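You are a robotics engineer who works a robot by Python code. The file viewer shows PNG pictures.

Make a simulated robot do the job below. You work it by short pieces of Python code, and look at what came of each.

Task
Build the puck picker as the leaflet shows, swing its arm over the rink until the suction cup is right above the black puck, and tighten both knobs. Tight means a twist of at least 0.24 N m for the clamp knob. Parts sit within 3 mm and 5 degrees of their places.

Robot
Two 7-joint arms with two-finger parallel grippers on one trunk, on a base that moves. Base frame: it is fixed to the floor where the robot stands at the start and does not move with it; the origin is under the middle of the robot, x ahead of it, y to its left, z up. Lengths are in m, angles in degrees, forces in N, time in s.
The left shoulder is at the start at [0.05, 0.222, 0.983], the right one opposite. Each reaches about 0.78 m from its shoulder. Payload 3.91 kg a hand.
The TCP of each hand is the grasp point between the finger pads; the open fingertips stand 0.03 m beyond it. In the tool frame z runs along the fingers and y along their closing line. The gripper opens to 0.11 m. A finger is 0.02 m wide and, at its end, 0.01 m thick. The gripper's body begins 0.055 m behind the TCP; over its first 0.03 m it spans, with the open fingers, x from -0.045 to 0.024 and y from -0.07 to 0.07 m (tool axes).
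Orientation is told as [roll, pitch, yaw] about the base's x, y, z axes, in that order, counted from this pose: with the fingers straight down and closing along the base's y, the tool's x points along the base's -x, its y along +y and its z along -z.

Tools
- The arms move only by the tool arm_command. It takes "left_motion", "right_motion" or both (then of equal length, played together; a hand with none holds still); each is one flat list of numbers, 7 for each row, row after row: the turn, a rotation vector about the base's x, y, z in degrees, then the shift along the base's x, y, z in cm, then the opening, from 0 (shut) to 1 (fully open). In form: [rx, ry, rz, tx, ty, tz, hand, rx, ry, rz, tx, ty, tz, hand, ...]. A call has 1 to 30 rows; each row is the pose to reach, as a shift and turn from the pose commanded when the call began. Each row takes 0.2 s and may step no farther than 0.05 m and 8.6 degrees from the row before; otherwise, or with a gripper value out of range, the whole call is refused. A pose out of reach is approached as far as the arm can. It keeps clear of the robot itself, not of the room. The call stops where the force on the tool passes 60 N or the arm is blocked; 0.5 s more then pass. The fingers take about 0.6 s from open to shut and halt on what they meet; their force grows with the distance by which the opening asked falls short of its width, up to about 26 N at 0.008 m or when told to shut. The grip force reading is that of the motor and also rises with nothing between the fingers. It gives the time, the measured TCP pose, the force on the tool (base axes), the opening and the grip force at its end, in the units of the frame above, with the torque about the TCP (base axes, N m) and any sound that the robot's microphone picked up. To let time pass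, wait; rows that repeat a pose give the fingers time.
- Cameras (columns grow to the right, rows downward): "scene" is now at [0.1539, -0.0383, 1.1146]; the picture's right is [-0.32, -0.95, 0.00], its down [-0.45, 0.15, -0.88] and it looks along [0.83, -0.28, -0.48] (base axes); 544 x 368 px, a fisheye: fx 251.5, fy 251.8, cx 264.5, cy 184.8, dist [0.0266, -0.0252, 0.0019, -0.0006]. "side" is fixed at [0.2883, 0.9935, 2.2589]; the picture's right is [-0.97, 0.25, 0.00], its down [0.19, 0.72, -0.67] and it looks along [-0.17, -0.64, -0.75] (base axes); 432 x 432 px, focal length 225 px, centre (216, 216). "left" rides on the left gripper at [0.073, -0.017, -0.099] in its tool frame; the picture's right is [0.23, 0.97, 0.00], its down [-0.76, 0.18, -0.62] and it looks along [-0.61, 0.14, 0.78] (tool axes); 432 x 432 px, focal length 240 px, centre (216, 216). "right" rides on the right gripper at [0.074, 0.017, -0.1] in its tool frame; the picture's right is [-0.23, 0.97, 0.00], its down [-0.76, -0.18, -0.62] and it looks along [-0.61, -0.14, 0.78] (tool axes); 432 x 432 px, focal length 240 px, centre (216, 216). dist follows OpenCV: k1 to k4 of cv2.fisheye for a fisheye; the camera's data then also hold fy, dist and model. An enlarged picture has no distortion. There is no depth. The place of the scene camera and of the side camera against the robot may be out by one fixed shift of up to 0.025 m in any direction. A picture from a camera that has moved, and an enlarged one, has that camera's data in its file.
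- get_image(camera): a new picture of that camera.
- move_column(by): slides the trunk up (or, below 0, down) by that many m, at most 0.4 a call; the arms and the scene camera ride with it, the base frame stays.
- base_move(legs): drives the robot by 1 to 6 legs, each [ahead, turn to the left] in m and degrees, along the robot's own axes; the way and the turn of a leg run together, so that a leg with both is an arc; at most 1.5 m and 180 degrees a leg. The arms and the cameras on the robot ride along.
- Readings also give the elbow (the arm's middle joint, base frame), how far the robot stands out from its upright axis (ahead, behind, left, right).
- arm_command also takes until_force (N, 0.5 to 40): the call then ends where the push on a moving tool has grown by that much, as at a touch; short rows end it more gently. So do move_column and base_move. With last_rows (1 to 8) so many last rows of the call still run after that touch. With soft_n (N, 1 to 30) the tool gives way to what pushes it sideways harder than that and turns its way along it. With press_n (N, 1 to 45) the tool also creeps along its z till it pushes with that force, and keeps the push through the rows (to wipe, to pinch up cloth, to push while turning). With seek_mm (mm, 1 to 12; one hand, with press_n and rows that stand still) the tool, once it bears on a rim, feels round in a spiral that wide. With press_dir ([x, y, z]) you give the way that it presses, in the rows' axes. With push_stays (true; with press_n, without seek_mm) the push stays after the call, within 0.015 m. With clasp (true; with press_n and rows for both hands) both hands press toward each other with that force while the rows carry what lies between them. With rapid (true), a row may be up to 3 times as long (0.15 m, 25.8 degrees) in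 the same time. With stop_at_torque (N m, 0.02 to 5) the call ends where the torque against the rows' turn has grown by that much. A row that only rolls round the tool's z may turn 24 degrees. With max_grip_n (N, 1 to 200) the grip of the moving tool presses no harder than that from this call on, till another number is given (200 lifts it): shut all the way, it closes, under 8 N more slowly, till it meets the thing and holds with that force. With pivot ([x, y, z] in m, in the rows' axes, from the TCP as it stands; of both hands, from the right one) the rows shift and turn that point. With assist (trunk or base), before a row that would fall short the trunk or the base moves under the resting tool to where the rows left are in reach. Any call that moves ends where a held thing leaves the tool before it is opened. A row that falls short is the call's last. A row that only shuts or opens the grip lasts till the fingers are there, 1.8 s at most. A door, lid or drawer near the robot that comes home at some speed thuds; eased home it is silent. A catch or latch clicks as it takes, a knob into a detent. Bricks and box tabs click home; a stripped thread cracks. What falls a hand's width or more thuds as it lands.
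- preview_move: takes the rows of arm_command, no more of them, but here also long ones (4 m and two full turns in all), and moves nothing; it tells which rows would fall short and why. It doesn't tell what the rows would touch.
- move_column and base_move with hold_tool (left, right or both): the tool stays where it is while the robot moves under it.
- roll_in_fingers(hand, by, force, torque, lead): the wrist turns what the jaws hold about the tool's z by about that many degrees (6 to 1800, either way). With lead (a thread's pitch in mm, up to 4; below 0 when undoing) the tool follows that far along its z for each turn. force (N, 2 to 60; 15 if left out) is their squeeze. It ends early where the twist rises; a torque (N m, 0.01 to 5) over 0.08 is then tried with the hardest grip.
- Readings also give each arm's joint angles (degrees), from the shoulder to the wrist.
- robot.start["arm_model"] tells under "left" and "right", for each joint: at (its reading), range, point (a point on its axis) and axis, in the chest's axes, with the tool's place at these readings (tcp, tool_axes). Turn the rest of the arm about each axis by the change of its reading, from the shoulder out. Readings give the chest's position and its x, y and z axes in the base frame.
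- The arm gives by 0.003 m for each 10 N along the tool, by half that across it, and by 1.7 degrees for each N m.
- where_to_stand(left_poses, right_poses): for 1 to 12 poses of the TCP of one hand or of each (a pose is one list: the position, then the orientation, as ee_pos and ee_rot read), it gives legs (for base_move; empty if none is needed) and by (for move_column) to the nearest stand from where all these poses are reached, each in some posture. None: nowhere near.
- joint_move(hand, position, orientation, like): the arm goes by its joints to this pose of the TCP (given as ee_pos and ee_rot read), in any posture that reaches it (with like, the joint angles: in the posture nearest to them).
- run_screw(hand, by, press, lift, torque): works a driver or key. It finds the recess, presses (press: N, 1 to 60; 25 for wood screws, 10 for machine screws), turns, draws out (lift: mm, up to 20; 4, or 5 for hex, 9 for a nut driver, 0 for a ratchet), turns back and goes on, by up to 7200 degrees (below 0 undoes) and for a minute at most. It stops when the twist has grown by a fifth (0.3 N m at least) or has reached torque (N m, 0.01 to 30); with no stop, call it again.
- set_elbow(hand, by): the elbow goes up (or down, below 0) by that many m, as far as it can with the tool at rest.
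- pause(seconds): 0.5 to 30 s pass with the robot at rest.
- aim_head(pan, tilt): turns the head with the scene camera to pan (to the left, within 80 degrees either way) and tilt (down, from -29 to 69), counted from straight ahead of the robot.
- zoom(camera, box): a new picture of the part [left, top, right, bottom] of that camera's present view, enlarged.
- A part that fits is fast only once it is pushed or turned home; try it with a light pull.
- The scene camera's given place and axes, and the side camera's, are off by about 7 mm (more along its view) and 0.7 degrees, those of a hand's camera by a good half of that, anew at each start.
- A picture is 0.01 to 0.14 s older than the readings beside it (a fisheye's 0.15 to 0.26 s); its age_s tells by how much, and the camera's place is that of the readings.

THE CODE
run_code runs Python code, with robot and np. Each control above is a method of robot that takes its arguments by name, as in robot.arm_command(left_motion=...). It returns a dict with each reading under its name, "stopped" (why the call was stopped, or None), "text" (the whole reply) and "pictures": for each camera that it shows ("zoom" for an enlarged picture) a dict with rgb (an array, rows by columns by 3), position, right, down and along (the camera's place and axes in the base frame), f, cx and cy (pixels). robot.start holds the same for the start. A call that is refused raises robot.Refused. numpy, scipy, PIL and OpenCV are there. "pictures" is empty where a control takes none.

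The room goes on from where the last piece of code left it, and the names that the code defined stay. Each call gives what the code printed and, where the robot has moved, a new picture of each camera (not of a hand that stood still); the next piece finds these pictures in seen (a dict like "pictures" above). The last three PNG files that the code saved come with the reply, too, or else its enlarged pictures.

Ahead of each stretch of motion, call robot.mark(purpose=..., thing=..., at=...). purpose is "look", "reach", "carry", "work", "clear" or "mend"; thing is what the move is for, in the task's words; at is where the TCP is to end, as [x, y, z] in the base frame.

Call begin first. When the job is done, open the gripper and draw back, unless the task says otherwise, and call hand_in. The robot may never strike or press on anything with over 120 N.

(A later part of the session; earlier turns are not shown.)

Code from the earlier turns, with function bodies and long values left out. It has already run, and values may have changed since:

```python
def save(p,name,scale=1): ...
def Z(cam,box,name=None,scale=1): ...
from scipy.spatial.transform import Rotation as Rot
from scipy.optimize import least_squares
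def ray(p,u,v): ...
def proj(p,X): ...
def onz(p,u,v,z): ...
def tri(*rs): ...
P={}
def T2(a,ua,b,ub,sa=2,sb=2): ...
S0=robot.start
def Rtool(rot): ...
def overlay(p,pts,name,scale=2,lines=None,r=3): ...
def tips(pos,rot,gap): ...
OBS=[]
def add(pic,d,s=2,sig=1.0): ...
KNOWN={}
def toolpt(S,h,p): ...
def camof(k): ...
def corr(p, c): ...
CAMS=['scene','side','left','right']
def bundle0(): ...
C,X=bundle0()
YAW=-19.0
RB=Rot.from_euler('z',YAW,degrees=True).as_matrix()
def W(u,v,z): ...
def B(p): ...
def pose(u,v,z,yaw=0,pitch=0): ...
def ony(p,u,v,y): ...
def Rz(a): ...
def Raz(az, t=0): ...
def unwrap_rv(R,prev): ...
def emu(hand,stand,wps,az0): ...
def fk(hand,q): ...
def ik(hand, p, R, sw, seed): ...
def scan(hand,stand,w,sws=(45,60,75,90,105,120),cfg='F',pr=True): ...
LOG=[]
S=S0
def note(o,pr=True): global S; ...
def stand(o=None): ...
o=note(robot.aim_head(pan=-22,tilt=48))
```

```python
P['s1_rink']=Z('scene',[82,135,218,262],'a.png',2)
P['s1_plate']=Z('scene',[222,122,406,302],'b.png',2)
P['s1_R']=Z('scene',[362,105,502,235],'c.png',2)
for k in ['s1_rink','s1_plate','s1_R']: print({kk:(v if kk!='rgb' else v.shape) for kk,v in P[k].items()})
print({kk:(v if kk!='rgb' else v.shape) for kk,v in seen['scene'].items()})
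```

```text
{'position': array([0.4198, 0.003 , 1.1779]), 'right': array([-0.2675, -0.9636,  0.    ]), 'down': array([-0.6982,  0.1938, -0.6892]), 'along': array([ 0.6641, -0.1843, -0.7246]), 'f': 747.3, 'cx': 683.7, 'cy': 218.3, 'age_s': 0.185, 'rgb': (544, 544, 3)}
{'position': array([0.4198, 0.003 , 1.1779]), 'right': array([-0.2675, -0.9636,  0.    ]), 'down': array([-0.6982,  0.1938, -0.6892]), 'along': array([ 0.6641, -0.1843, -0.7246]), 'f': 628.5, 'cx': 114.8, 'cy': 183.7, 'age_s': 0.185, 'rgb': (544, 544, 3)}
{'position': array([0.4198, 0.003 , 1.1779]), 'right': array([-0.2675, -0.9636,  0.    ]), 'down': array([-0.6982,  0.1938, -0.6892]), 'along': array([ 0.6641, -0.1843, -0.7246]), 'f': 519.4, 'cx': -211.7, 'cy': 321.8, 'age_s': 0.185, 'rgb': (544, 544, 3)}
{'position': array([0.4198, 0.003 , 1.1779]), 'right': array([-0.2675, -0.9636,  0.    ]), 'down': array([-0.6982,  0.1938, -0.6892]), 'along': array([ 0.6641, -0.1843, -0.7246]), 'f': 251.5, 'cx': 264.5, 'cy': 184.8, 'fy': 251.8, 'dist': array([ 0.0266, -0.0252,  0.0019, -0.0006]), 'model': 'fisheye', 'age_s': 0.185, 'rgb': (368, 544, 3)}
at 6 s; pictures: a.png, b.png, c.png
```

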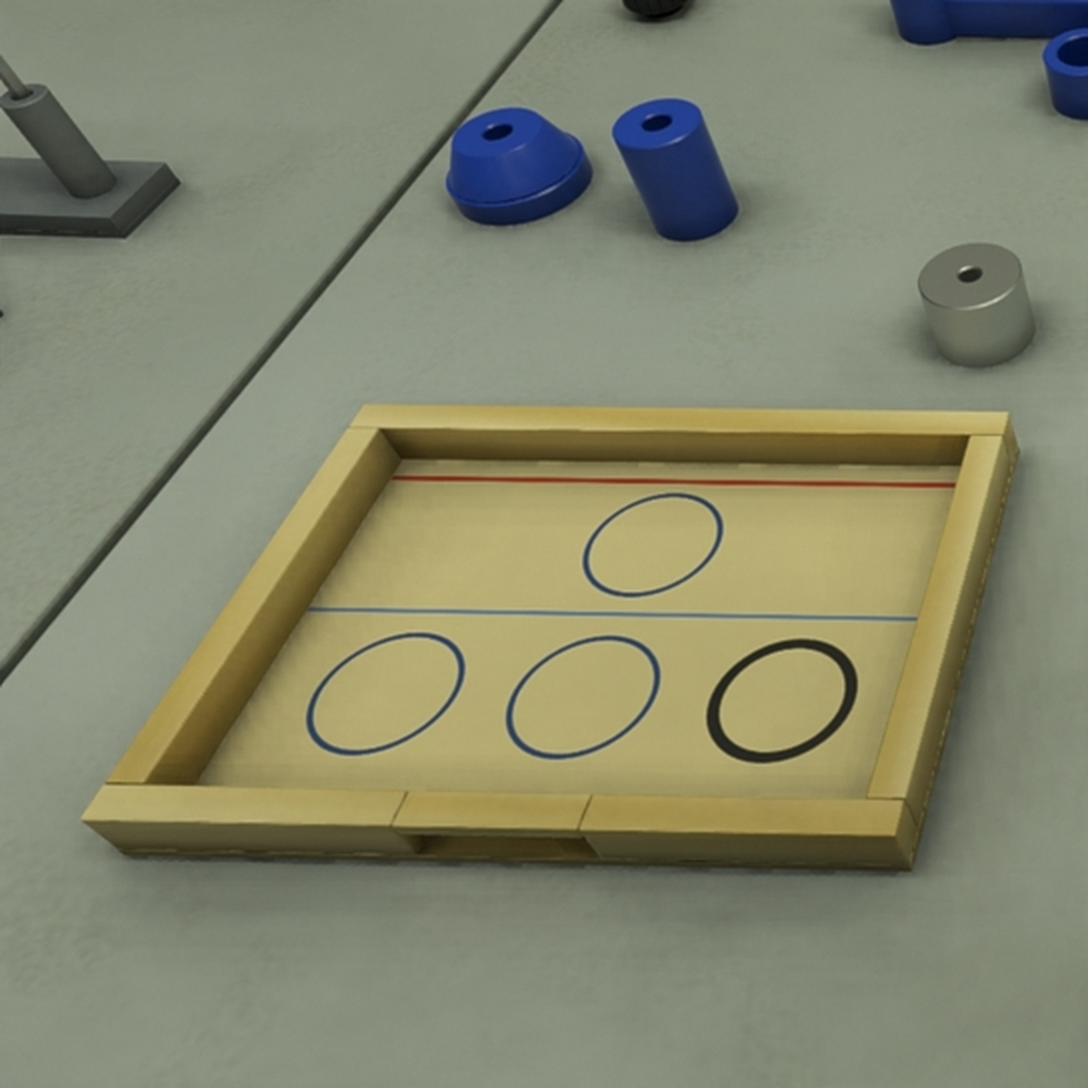

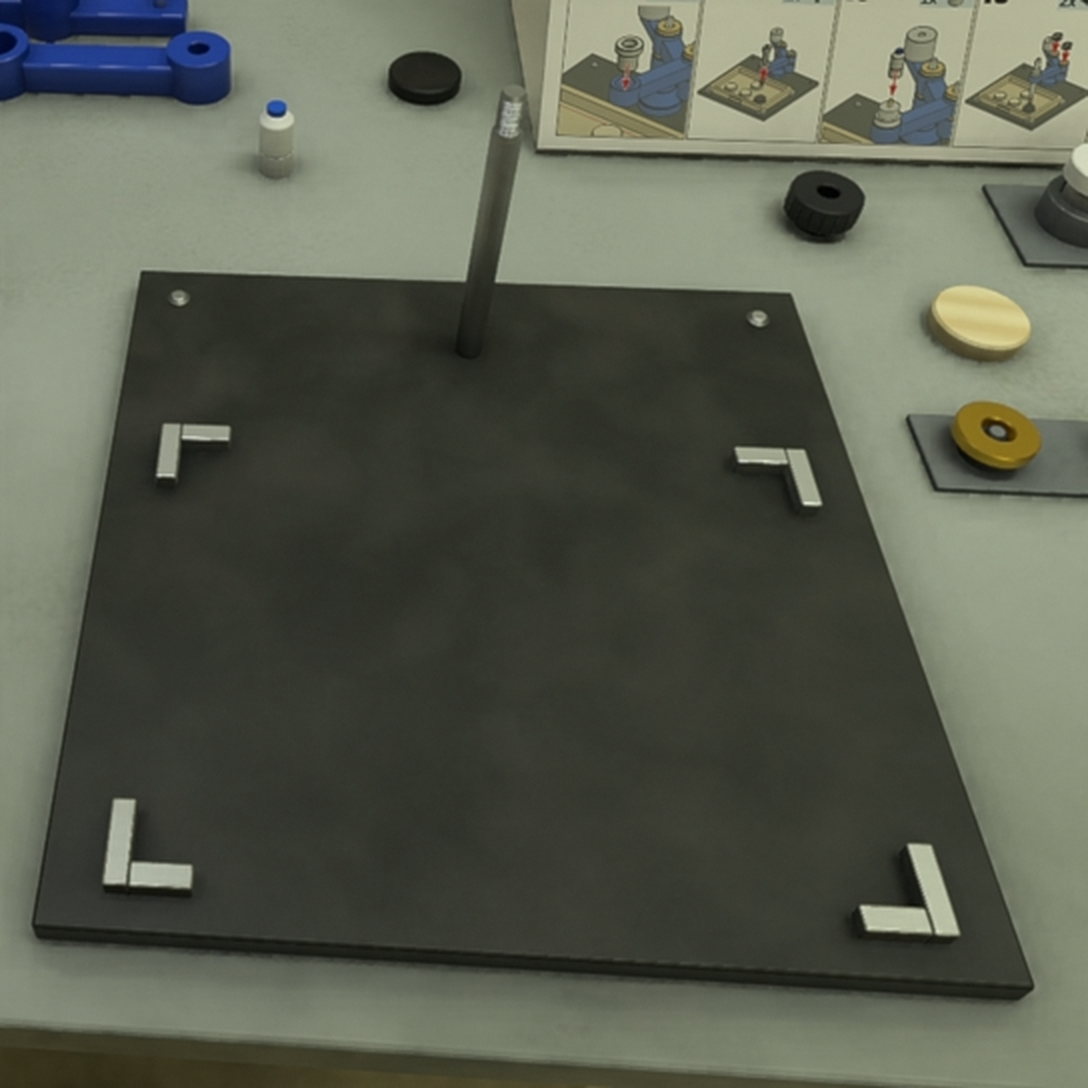

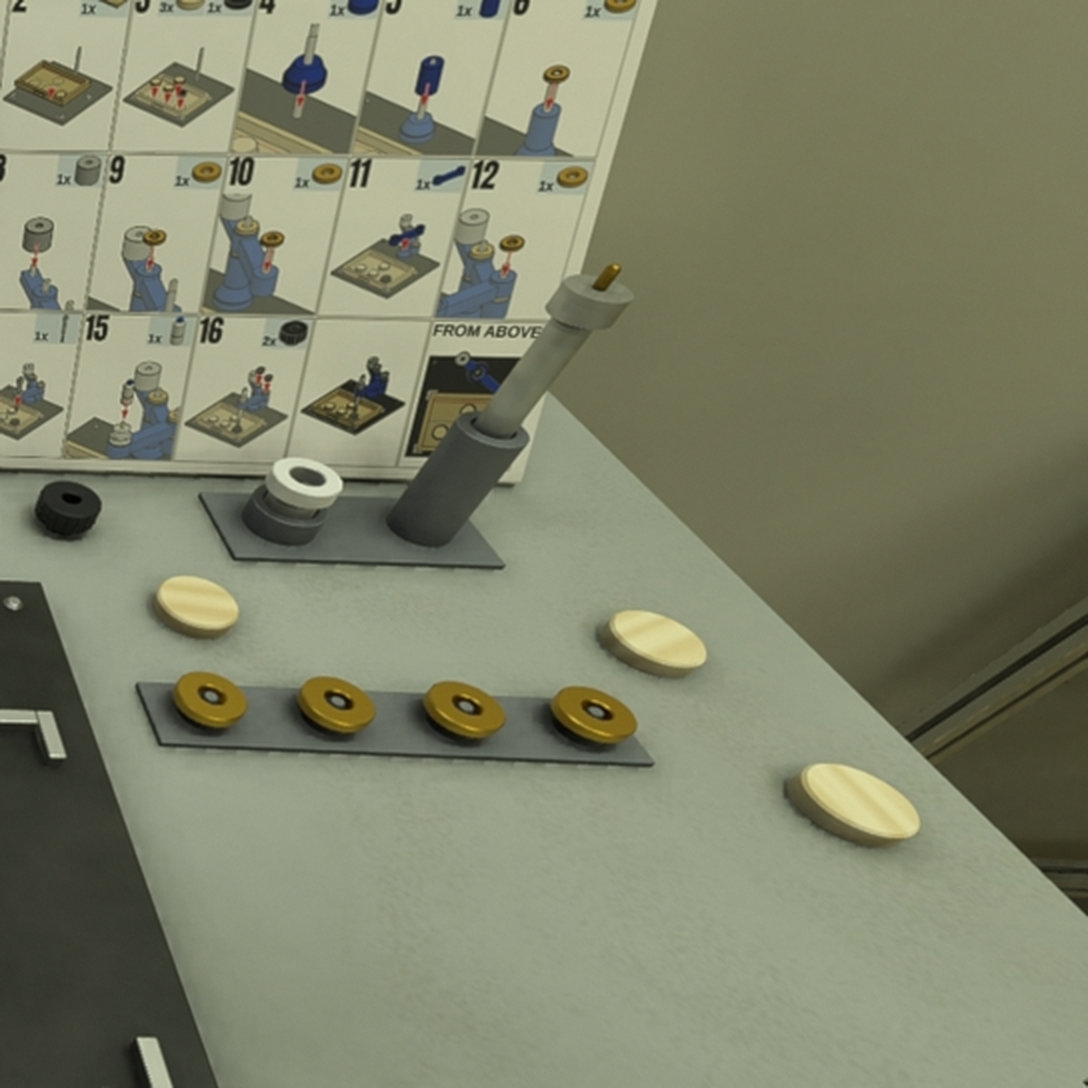

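```python
P['l1_rink']=Z('left',[150,95,310,260],'a.png',2)
P['l1_plate']=Z('left',[0,0,210,200],'b.png',2)
P['r1_plate']=Z('right',[140,0,370,230],'c.png',2)
for k in ['l1_rink','l1_plate','r1_plate']: print({kk:(v if kk!='rgb' else v.shape) for kk,v in P[k].items()})
```

```text
{'position': array([0.5488, 0.0403, 1.3177]), 'right': array([-0.3281,  0.9446, -0.0002]), 'down': array([0.7383, 0.2565, 0.6238]), 'along': array([ 0.5894,  0.2044, -0.7816]), 'f': 628.8, 'cx': 179.3, 'cy': 316.8, 'age_s': 0.101, 'rgb': (432, 432, 3)}
{'position': array([0.5488, 0.0403, 1.3177]), 'right': array([-0.3281,  0.9446, -0.0002]), 'down': array([0.7383, 0.2565, 0.6238]), 'along': array([ 0.5894,  0.2044, -0.7816]), 'f': 494.1, 'cx': 444.3, 'cy': 444.3, 'age_s': 0.101, 'rgb': (432, 432, 3)}
{'position': array([ 0.5302, -0.2037,  1.3346]), 'right': array([0.1222, 0.9925, 0.0009]), 'down': array([ 0.7766, -0.0961,  0.6225]), 'along': array([ 0.6179, -0.0755, -0.7826]), 'f': 451.1, 'cx': 142.7, 'cy': 405.7, 'age_s': 0.115, 'rgb': (432, 432, 3)}
at 6 s; pictures: a.png, b.png, c.png
```

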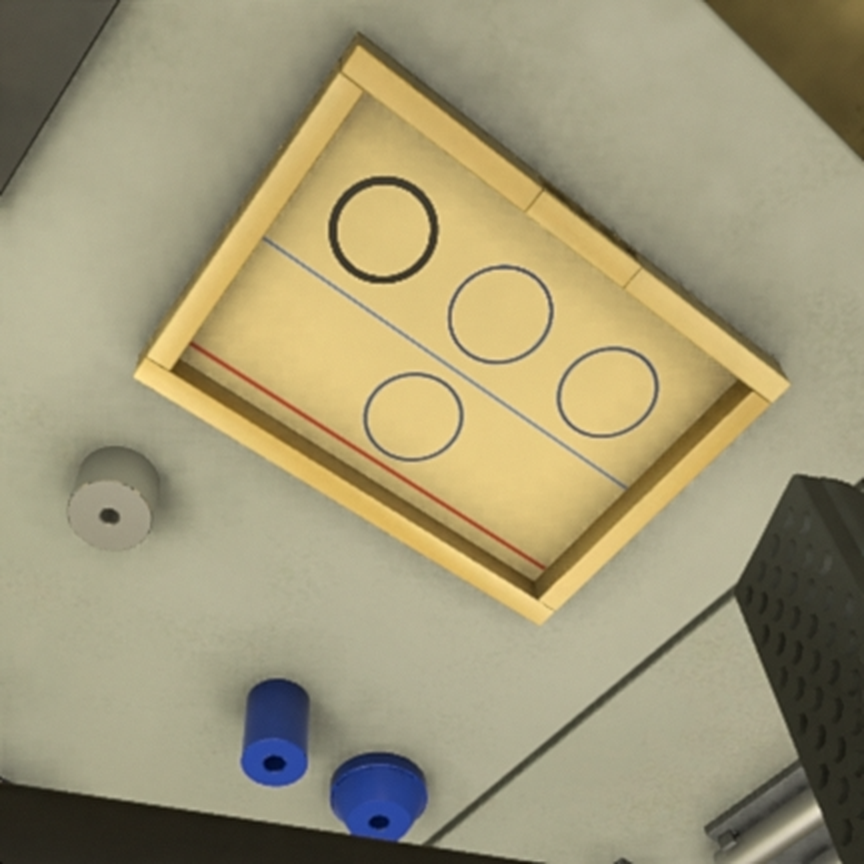

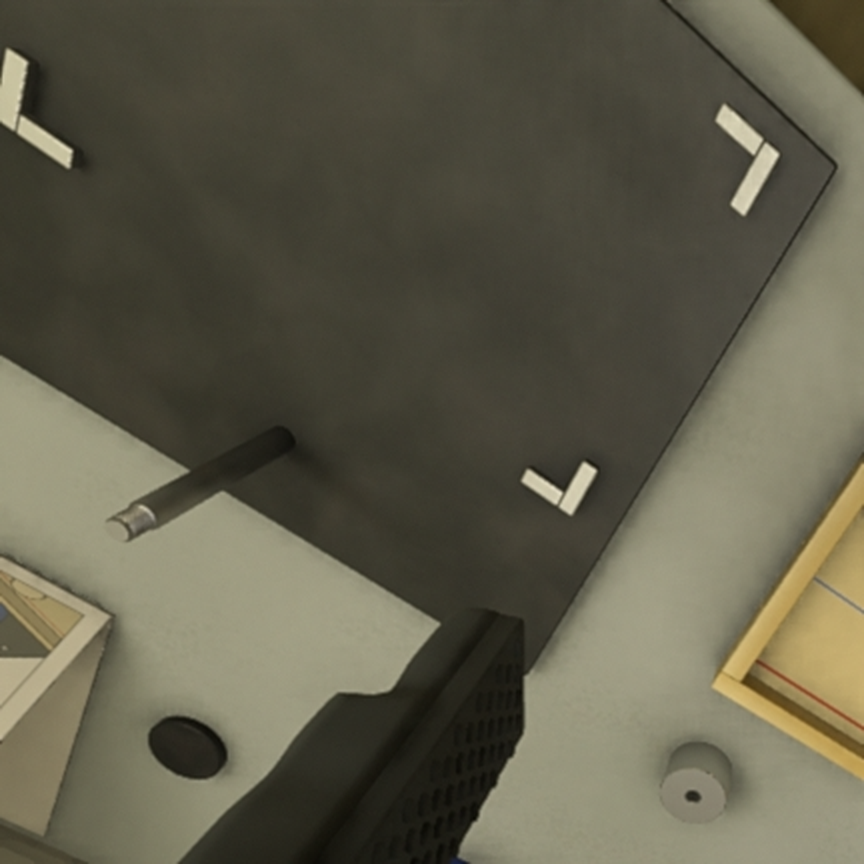

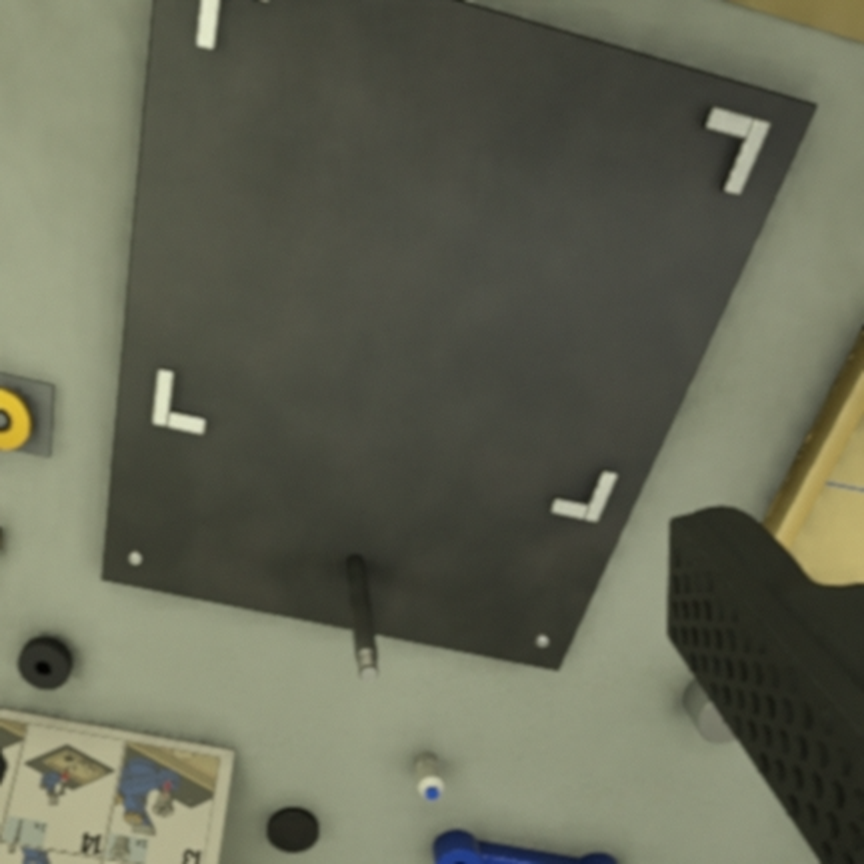

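```python
P['r1_R']=Z('right',[0,45,170,205],'a.png',2)
P['s1_back']=Z('scene',[180,85,320,180],'b.png',2)
P['s1_cone']=Z('scene',[118,100,212,180],'c.png',2)
```

```text
at 6 s; pictures: a.png, b.png, c.png
```

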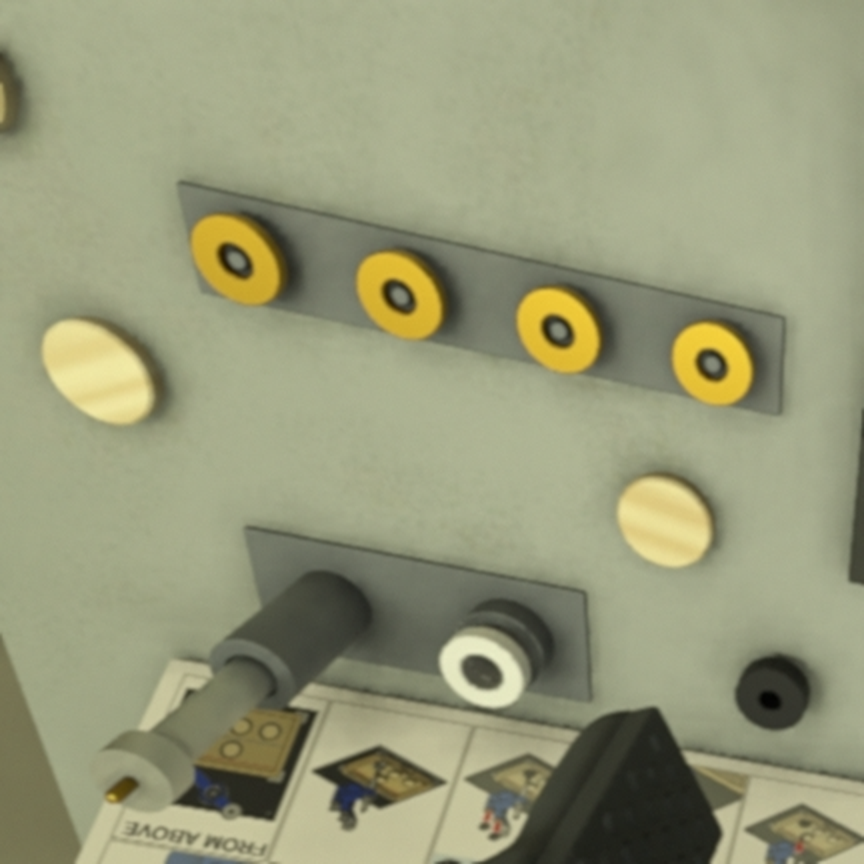

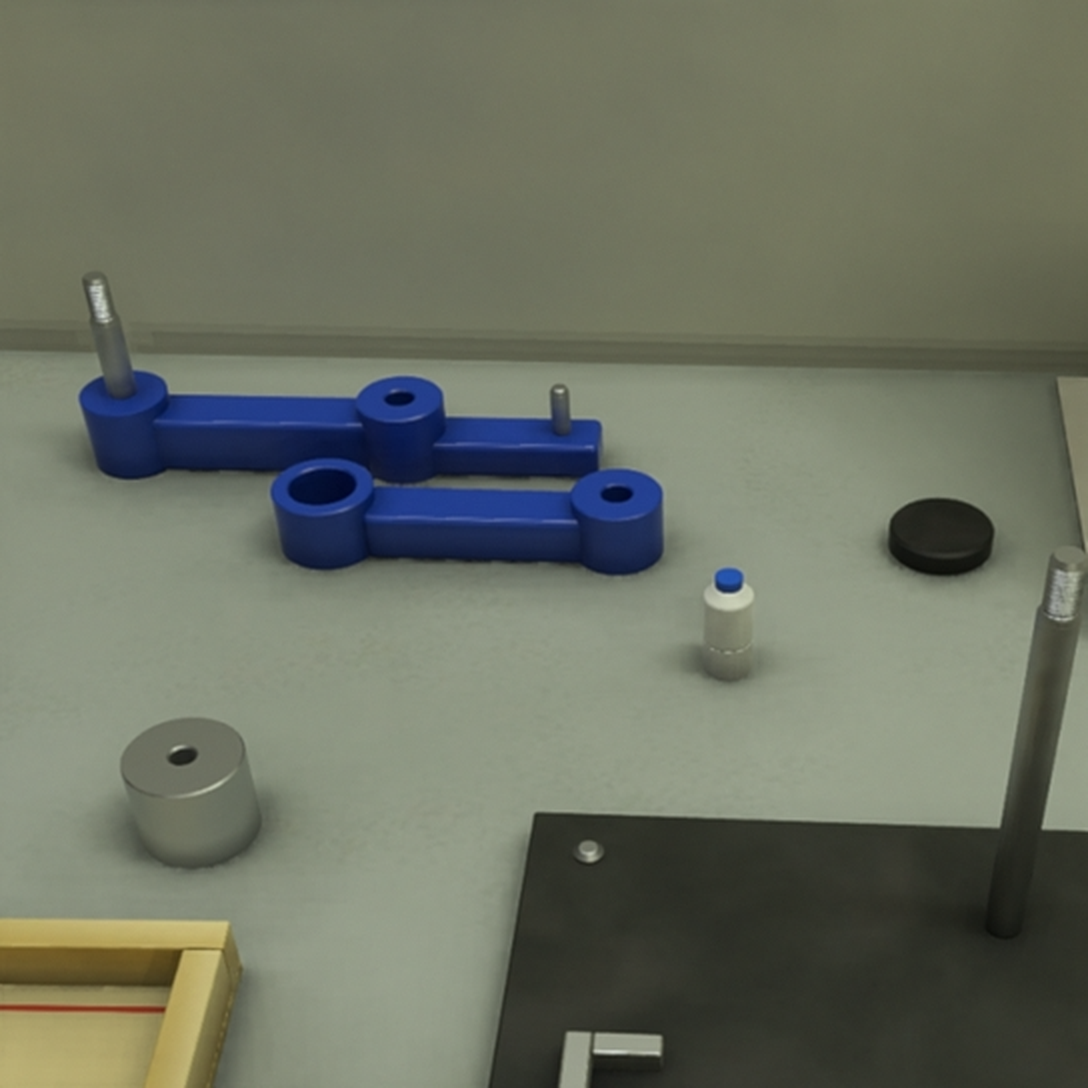

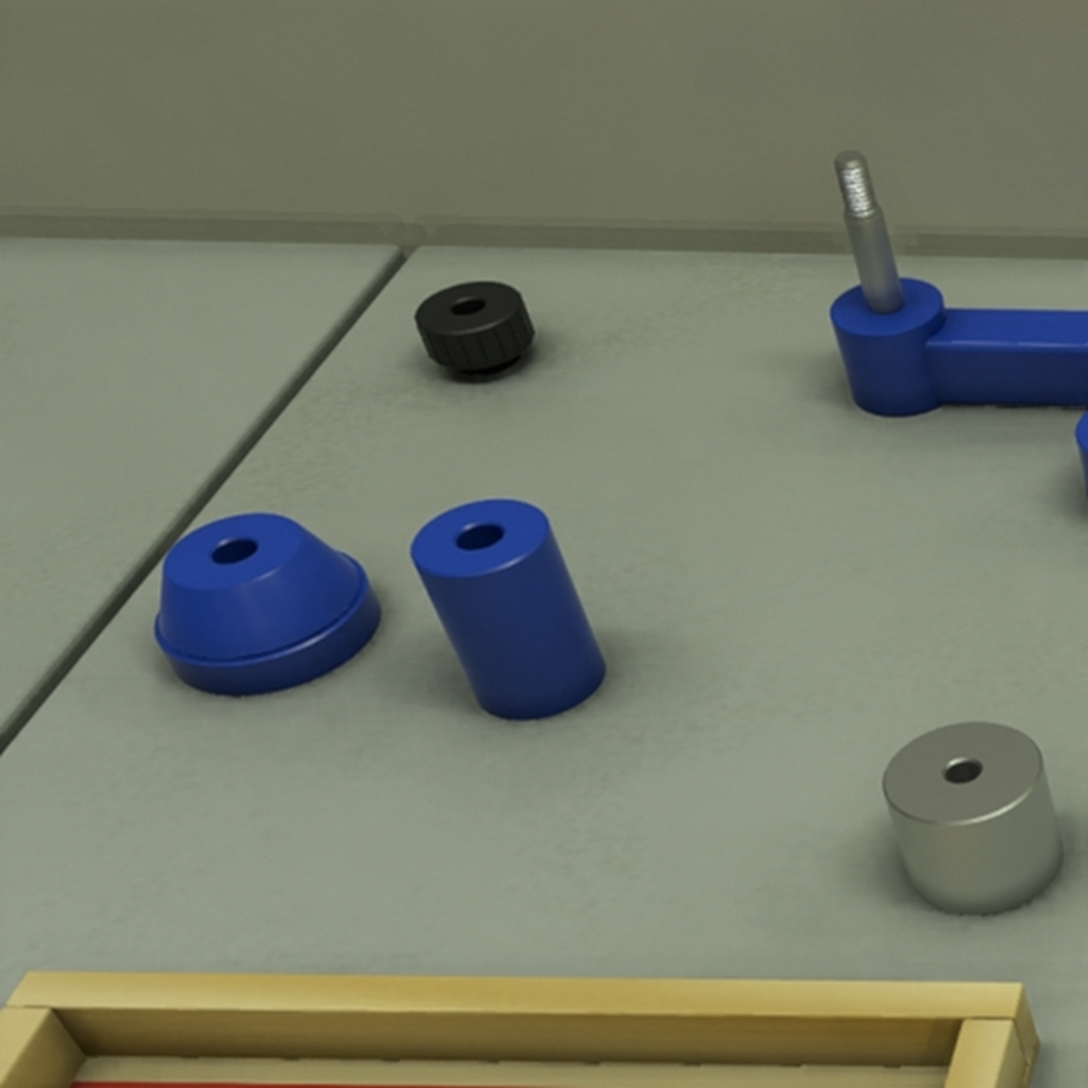

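```python
OBS=[o for o in OBS if not (o[0]=='d_L' and o[1]=='rFR')]
add('s1_rink',{'rBL':(362,405),'rBR':(1008,412),'rFL':(82,820),'rFR':(895,836),'cB':(653,545),'cL':(386,694),'cM':(584,697),'cK':(783,701),'cone':(497,131),'sleeve':(656,122),'cw':(970,274)})
add('s1_plate',{'FL':(33,925),'FR':(1033,986),'BL':(141,271),'BR':(792,294),'screwL':(179,296),'screwR':(758,317),'postbase':(468,350),'posttop':(514,91),'bFL':(103,884),'bFR':(959,936),'bBL':(162,424),'bBR':(804,449),'knobR':(828,192),'p1':(981,317),'w1':(997,432),'pK':(425,73),'fit':(276,106),'fasmall':(198,48)})
add('s1_R',{'knobR':(72,498),'p1':(197,602),'p2':(658,639),'p3':(860,801),'w1':(211,695),'w2':(338,701),'w3':(466,706),'w4':(597,711),'bush':(307,476),'qpin':(616,267),'screwR':(13,602),'bBR':(51,711)})
add('l1_rink',{'rFR':(357,47),'rFL':(789,383),'rBR':(135,376),'rBL':(541,626),'cK':(384,230),'cM':(501,314),'cL':(608,392),'cB':(414,417),'cw':(109,516),'sleeve':(274,763),'cone':(378,822)})
add('l1_plate',{'FL':(836,167),'bFL':(779,154),'bBL':(571,515),'posttop':(118,531),'postbase':(283,438),'pK':(186,748),'rBR':(713,686),'cw':(693,796)})
add('r1_plate',{'FL':(815,105),'BL':(557,669),'BR':(103,579),'screwL':(542,641),'screwR':(135,558),'bFL':(769,123),'bBL':(598,521),'bBR':(153,424),'posttop':(368,671),'postbase':(356,562),'fit':(432,793),'pK':(293,830),'knobR':(43,667)})
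add('r1_R',{'w1':(712,364),'w2':(559,331),'w3':(400,296),'w4':(236,260),'p1':(664,522),'p2':(98,372),'bush':(481,671),'qpin':(111,798),'knobR':(770,699)})
add('s1_back',{'stud':(94,277),'uahub':(399,398),'tailpin':(559,388),'fabig':(322,486),'fasmall':(617,494),'fit':(729,576),'pK':(941,525),'cw':(182,756),'posttop':(1069,557),'postbase':(1004,928),'screwL':(588,849),'BL':(535,813),'rBR':(229,923),'bBL':(566,1033)})
add('s1_cone',{'knobL':(468,306),'stud':(849,157),'cone':(234,551),'sleeve':(480,537),'cw':(963,770),'rBL':(27,971),'rBR':(1022,984)})
add('s0_cone',{'knobL':(765,304),'cone':(371,513),'sleeve':(717,450)})
add('s0_arm',{'stud':(157,298),'uahub':(580,459),'tailpin':(802,439),'fabig':(452,546),'fasmall':(863,542),'fit':(984,590),'cw':(186,778),'screwL':(745,880),'BL':(681,854),'rBR':(216,945)})
add('s0_post',{'posttop':(533,205),'postbase':(566,944),'fit':(162,506),'pK':(587,496)})
add('s0_wash',{'w1':(263,525),'w2':(628,524),'w3':(993,522),'p1':(294,359),'bush':(605,51)})
add('s0_quill',{'qpin':(744,135),'bush':(236,747)})
add('s0_knob',{'knobR':(389,444),'screwR':(175,659),'BR':(269,627),'bBR':(216,855),'p1':(725,653),'w1':(696,819)})
from scipy.sparse import lil_matrix
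def shot(k): return (camof(k),)+tuple(np.round(P[k]['position'],4))+tuple(np.round(P[k]['along'],3))
HEAD={}  # picture -> robot heading (base frame) for the scene camera's fixed shift
def heading_of(k): return HEAD.get(k,6.1 if k.startswith('s1') else 0.0)
CAL={c:np.zeros(6) for c in CAMS};CAL['shift']=np.zeros(3)
def cal(p,cam,head=0,CA=None,dn=None):
    CA=CA or CAL
    q=corr(p,CA[cam] if dn is None else CA[cam]+dn)
    if cam=='scene': q['position']=q['position']+Rz(head)@CA['shift']
    return q
EXTRA=[]
def bundle(pr=True,thr=2.0):
    global CAL,X,SH
    cnt={}
    for o in OBS: cnt.setdefault(o[1],set()).add(shot(o[0]))
    names=sorted(n for n in cnt if n not in KNOWN and len(cnt[n])>1)
    ob=[o for o in OBS if o[1] in KNOWN or o[1] in names]
    pics=sorted({o[0] for o in ob});shots=sorted({shot(k) for k in pics})
    X0=[X[n] if n in X else tri(*[ray(cal(P[o[0]],camof(o[0]),heading_of(o[0])),o[2],o[3]) for o in ob if o[1]==n])[0] for n in names]
    ns=len(shots);off=27+6*ns
    x0=np.concatenate([CAL[c] for c in CAMS]+[CAL['shift'],np.zeros(6*ns),np.ravel(X0)])
    byp={k:[o for o in ob if o[0]==k] for k in pics};si={k:shots.index(shot(k)) for k in pics}
    uv={k:np.array([o[2:4] for o in byp[k]]) for k in pics};sg={k:np.array([o[4] for o in byp[k]])[:,None] for k in pics}
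    def unpack(x):
        CA={c:x[6*i:6*i+6] for i,c in enumerate(CAMS)};CA['shift']=x[24:27]
        XX=dict(zip(names,x[off:].reshape(-1,3)));XX.update(KNOWN)
        return CA,x[27:off].reshape(-1,6),XX
    def res(x):
        CA,D,XX=unpack(x);r=[]
        for k in pics:
            q=cal(P[k],camof(k),heading_of(k),CA,D[si[k]])
            r.append(((proj(q,[XX[o[1]] for o in byp[k]])-uv[k])/sg[k]).ravel()/.6)
        pri=[CA['scene']/([.005,.005,.008]+[.01]*3),CA['shift']/.015,CA['side']/([.02]*3+[.01]*3),CA['left']/([.003,.003,.005]+[.005]*3),CA['right']/([.003,.003,.005]+[.005]*3),(D/([.0007]*3+[.0007]*3)).ravel()]
        for grp in (('FL','FR','BL','BR','postbase'),('p1','p2','p3','pK'),('bFL','bFR','bBL','bBR'),('w1','w2','w3','w4'),('rFL','rFR','rBL','rBR')):
            zs=np.array([XX[n][2] for n in grp]);pri.append((zs-zs.mean())/.0003)
        pri.append((XX['posttop']-XX['postbase'])[:2]/.0003)
        for f in EXTRA: pri.append(np.atleast_1d(f(XX)))
        return np.concatenate(r+pri)
    s=least_squares(res,x0,x_scale=.003,loss='soft_l1',f_scale=2,max_nfev=25)
    CAL,D,X=unpack(s.x);SH=dict(zip(shots,D))
    oo=[o for k in pics for o in byp[k]];r=res(s.x)[:2*len(oo)].reshape(-1,2)*.6
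    if pr:
        print('rms',np.sqrt((r**2).mean()).round(3),[(o[:2],rr.round(1)) for o,rr in zip(oo,r) if np.abs(rr).max()>thr])
        for c in CAMS: print(c,CAL[c][:3]*1000,np.degrees(CAL[c][3:]))
        print('shift',CAL['shift']*1000)
        for k in shots: print(k[:4],(SH[k][:3]*1000).round(1),np.degrees(SH[k][3:]).round(2))
import time
t=time.time();bundle();print(time.time()-t)
for n in sorted(X):
    if n not in KNOWN: print(n,B(X[n]))
```

```text
rms 0.578 [(('s_L', 'rFR'), array([-6.2,  8.1]))]
scene [ -0.2816  -2.8436 -16.4882] [-0.3934 -0.5188  0.4749]
side [-12.5847  -5.5121  -0.488 ] [ 0.1227 -0.2458  0.1184]
left [  1.5962  -0.3636 -10.6803] [0.0308 0.0581 0.2011]
right [-1.9304  1.275   6.8662] [-0.0196 -0.5001 -0.194 ]
shift [ 5.5285 -4.8715 15.5123]
('left', np.float64(0.2687), np.float64(-0.0154), np.float64(1.2181)) [0.2 0.4 0. ] [-0.01  0.    0.02]
('left', np.float64(0.5488), np.float64(0.0403), np.float64(1.3177)) [-0.1 -0.4 -0.2] [ 0.01 -0.   -0.01]
('right', np.float64(0.2235), np.float64(-0.2556), np.float64(1.2345)) [0.2 0.1 0.4] [-0.01 -0.01  0.01]
('right', np.float64(0.5302), np.float64(-0.2037), np.float64(1.3346)) [-0.3  0.  -0.3] [ 0.01 -0.   -0.01]
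('scene', np.float64(0.1539), np.float64(-0.0383), np.float64(1.1146)) [-0.3  0.3 -0.1] [-0.02 -0.02  0.02]
('scene', np.float64(0.4198), np.float64(0.003), np.float64(1.1779)) [ 0.3 -0.3 -0. ] [ 0.01  0.01 -0.02]
('side', np.float64(0.2883), np.float64(0.9935), np.float64(2.2589)) [-0. -0. -0.] [ 0. -0.  0.]
31.71022629737854
BL [0.8255 0.2095 0.8103]
BR [ 0.8245 -0.0881  0.8103]
FL [0.5288 0.2102 0.8102]
FR [ 0.5284 -0.0871  0.8103]
bBL [0.7255 0.1893 0.8181]
bBR [ 0.7255 -0.0672  0.818 ]
bFL [0.5395 0.1895 0.8183]
bFR [ 0.5389 -0.0662  0.8183]
bush [ 0.8901 -0.2433  0.838 ]
cB [0.7087 0.412  0.8025]
cK [0.6477 0.3449 0.8032]
cL [0.6436 0.4745 0.8026]
cM [0.6457 0.4097 0.8027]
cone [0.9125 0.5532 0.8279]
cw [0.8253 0.322  0.8307]
fabig [0.9909 0.3093 0.825 ]
fasmall [0.9918 0.1953 0.8246]
fit [0.9203 0.1501 0.8382]
knobL [1.064  0.5496 0.818 ]
knobR [ 0.8893 -0.1188  0.8185]
p1 [ 0.8151 -0.1699  0.8091]
p2 [ 0.7989 -0.3969  0.809 ]
p3 [ 0.6989 -0.4223  0.809 ]
pK [0.9978 0.0695 0.8091]
postbase [0.7816 0.061  0.8103]
posttop [0.7817 0.0611 0.9433]
qpin [ 0.8894 -0.3226  0.9656]
rBL [0.7541 0.5327 0.8203]
rBR [0.7619 0.2946 0.8203]
rFL [0.5857 0.5262 0.8202]
rFR [0.5946 0.2885 0.8204]
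screwL [0.8074 0.1904 0.8122]
screwR [ 0.8059 -0.0688  0.8129]
sleeve [0.8943 0.4674 0.848 ]
stud [1.0528 0.4036 0.8772]
tailpin [1.0526 0.2232 0.8336]
uahub [1.0525 0.2889 0.8282]
w1 [ 0.7414 -0.1484  0.8154]
w2 [ 0.7412 -0.2082  0.8153]
w3 [ 0.7409 -0.2679  0.8154]
w4 [ 0.7407 -0.328   0.8155]
at 6 s; pictures: none, as the robot has not moved
```

```python
def Rx(a): return Rot.from_euler('x',a,degrees=True).as_matrix()
def RofS(s): return Raz(s[3],s[4])@Rx(s[5])
def meas(hand,o=None,ref=None):
    o=o or S
    p=B(o[hand+'_ee_pos']);R=RB.T@Rtool(o[hand+'_ee_rot'])
    x=R[:,0];az=np.degrees(np.arctan2(x[1],x[0]));t=np.degrees(np.arcsin(x[2]))
    r=Raz(az,t).T@R;ro=np.degrees(np.arctan2(r[2,1],r[1,1]))
    if ref is None: ref=ST[hand][3]
    az=ref+(az-ref+180)%360-180
    return np.r_[p,az,t,ro,o[hand+'_finger_gap']]
ST={}
ST['left']=meas('left',ref=-155);ST['right']=meas('right',ref=205)
ST['left'][6]=ST['right'][6]=.11
def sync(hand):
    g=ST[hand][6];ST[hand]=meas(hand);ST[hand][6]=g
def wp(u=None,v=None,z=None,az=None,t=None,ro=None,g=None,sp=None,du=0,dv=0,dz=0,wait=0):
    return dict(a=[u,v,z,az,t,ro,g],d=[du,dv,dz],sp=sp,wait=wait)
def timeline(hand,wps,sp=.21,w=39):
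    s=ST[hand].copy();T=[0];Q=[s.copy()]
    for k in wps:
        n=s.copy()
        for i,a in enumerate(k['a']):
            if a is not None:n[i]=a
        n[:3]+=k['d']
        ang=np.hypot(n[3]-s[3],np.hypot(n[4]-s[4],n[5]-s[5]))
        dt=max(np.linalg.norm(n[:3]-s[:3])/(k['sp'] or sp),ang/w,abs(n[6]-s[6])/.15,k['wait'],1e-3)
        T.append(T[-1]+dt);Q.append(n);s=n
    return np.array(T),np.array(Q)
def samples(hand,wps,sp=.21,w=39,win=.4):
    T,Q=timeline(hand,wps,sp,w)
    n=max(1,int(np.ceil((T[-1]+win)/.2-1e-6)));k=(n*.2-win)/T[-1];T=T*k
    out=[]
    for i in range(1,n+1):
        ts=i*.2-np.linspace(0,win,9)
        out.append([np.interp(ts,T,Q[:,j]).mean() for j in range(7)])
    return np.array(out)
def torows(s0,Q):
    R0_=RB@RofS(s0);prev=np.zeros(3);rows=[]
    for q in Q:
        prev=unwrap_rv(RB@RofS(q)@R0_.T,prev)
        rows+=list(np.degrees(prev))+list(RB@(q[:3]-s0[:3])*100)+[min(1,max(0,q[6]/.11))]
    return [round(float(x),4) for x in rows]
def status(hand,o=None):
    o=o or S;m=meas(hand,o)
    print(hand,'t',o['time_s'],'at',m[:3].round(4),m[3:6].round(1),'err',((m[:3]-ST[hand][:3])*1000).round(1),'gap',m[6],'gripF',o[hand+'_finger_force'],'F',(RB.T@o[hand+'_force']).round(1),'M',(RB.T@o[hand+'_moment']).round(2),'\n   q',o[hand+'_joint angles'],'elbow',B(o[hand+'_elbow']).round(3),'chest z',o['chest position'][2])
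def extra(o):
    known=('time_s','left_','right_','trunk travel','robot x','stands out','chest ','head pan')
    t=[l for l in o['text'].split('\n') if not l.startswith(known)]
    if t or o['stopped']: print('  >>',o['stopped'],t)
def play(Qs,check=True,dry=False,pr=True,**kw):
    n=max(len(q) for q in Qs.values())
    Qs={h:np.vstack([q]+[q[-1:]]*(n-len(q))) for h,q in Qs.items()}
    i=0
    while i<n:
        j=min(n,i+30)
        args={h+'_motion':torows(ST[h],q[i:j]) for h,q in Qs.items()}
        if check or dry:
            t=robot.preview_move(**args)['text']
            if dry: print(n,'rows',t);return
            if 'every row is in reach' not in t: raise RuntimeError(t)
        o=note(robot.arm_command(**args,**kw))
        for h,q in Qs.items():
            if o['stopped'] or 'press_n' in kw or 'soft_n' in kw:
                ST[h][6]=q[j-1][6];sync(h)
            else: ST[h]=q[j-1].copy()
        extra(o)
        if o['stopped']: break
        i=j
    if pr:
        for h in Qs: status(h)
    return o
def go(hand,wps,sp=.21,w=39,win=.4,**kw): return play({hand:samples(hand,wps,sp,w,win)},**kw)
def go2(lw,rw,**kw): return play({'left':samples('left',lw),'right':samples('right',rw)},**kw)
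def mark(purpose,thing,at=None):
    if at is None: robot.mark(purpose=purpose,thing=thing)
    else: robot.mark(purpose=purpose,thing=thing,at=[round(float(a),4) for a in W(*at[:3])])
print(ST)
mark('reach','rink',(.6702,.5234,.835))
go('left',[wp(.665,.50,.96,-12,0,0,.05),wp(.6702,.5234,.89,2,g=.04)])
```

```text
{'left': array([   0.5659,    0.2627,    1.2214, -154.8   ,   -0.1   ,    0.    ,    0.11  ]), 'right': array([  0.6416,  -0.0052,   1.2328, 205.1   ,   0.    ,  -0.1   ,   0.11  ])}
  >> None ["left joints allow a turn about the tool's z of: [180.0, -160.0]"]
left t 10.8 at [0.671  0.5237 0.8883] [ 2.  -0.2 -0.2] err [ 0.8  0.3 -1.7] gap 0.0401 gripF 0.2 F [-0.1  0.2 -0.6] M [-0.03 -0.01  0.02] 
   q [109.7, 26.1, -126.1, 71.6, -63.3, 71.6, 12.3] elbow [0.397 0.557 1.164] chest z 1.0817
at 11 s; pictures: scene, left, side
```

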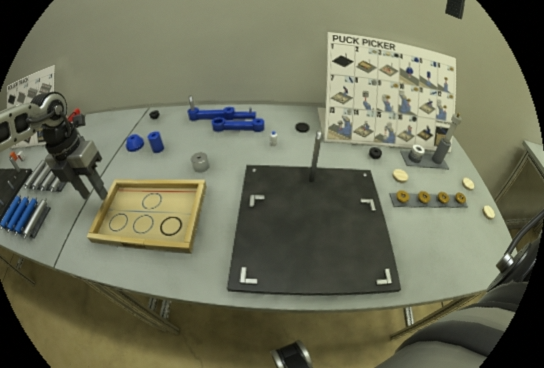

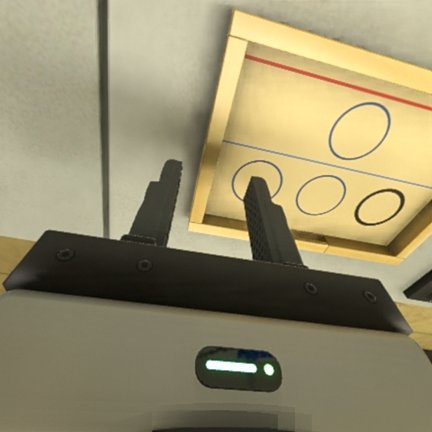

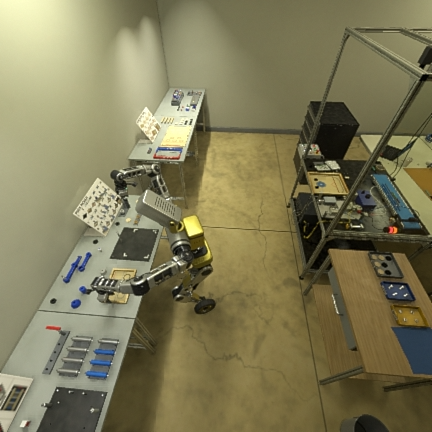

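```python
def circ(c,r,n=48):
    a=np.linspace(0,2*np.pi,n+1);return np.array([W(c[0]+r*np.cos(x),c[1]+r*np.sin(x),c[2]) for x in a])
def fingers(hand,s=None):
    s=meas(hand) if s is None else s;R=RB@RofS(s);p=W(*s[:3]);L=[]
    for sy in(1,-1):
        L.append(np.array([p+R@[x,sy*s[6]/2,z] for x,z in[(-.01,0),(-.01,.03),(.01,.03),(.01,0)]]))
    return L
P['l2']=Z('left',[120,0,420,300],'a.png',2.5)
P['s2']=Z('scene',[60,150,140,230],'b.png',2);HEAD['s2']=6.1
P['l2f']=Z('left',[140,130,290,280],None)
rk=[np.array([X[n] for n in('rFL','rFR','rBR','rBL','rFL')])]
overlay(cal(P['l2f'],'left'),None,'c.png',2.5,rk+fingers('left'))
print(P['l2']['position'],S['left_ee_pos'],P['s2']['position'])
```

```text
[0.8794 0.2709 0.9869] [0.8049, 0.2767, 0.8883] [0.4198 0.003  1.177 ]
at 11 s; pictures: a.png, b.png, c.png
```

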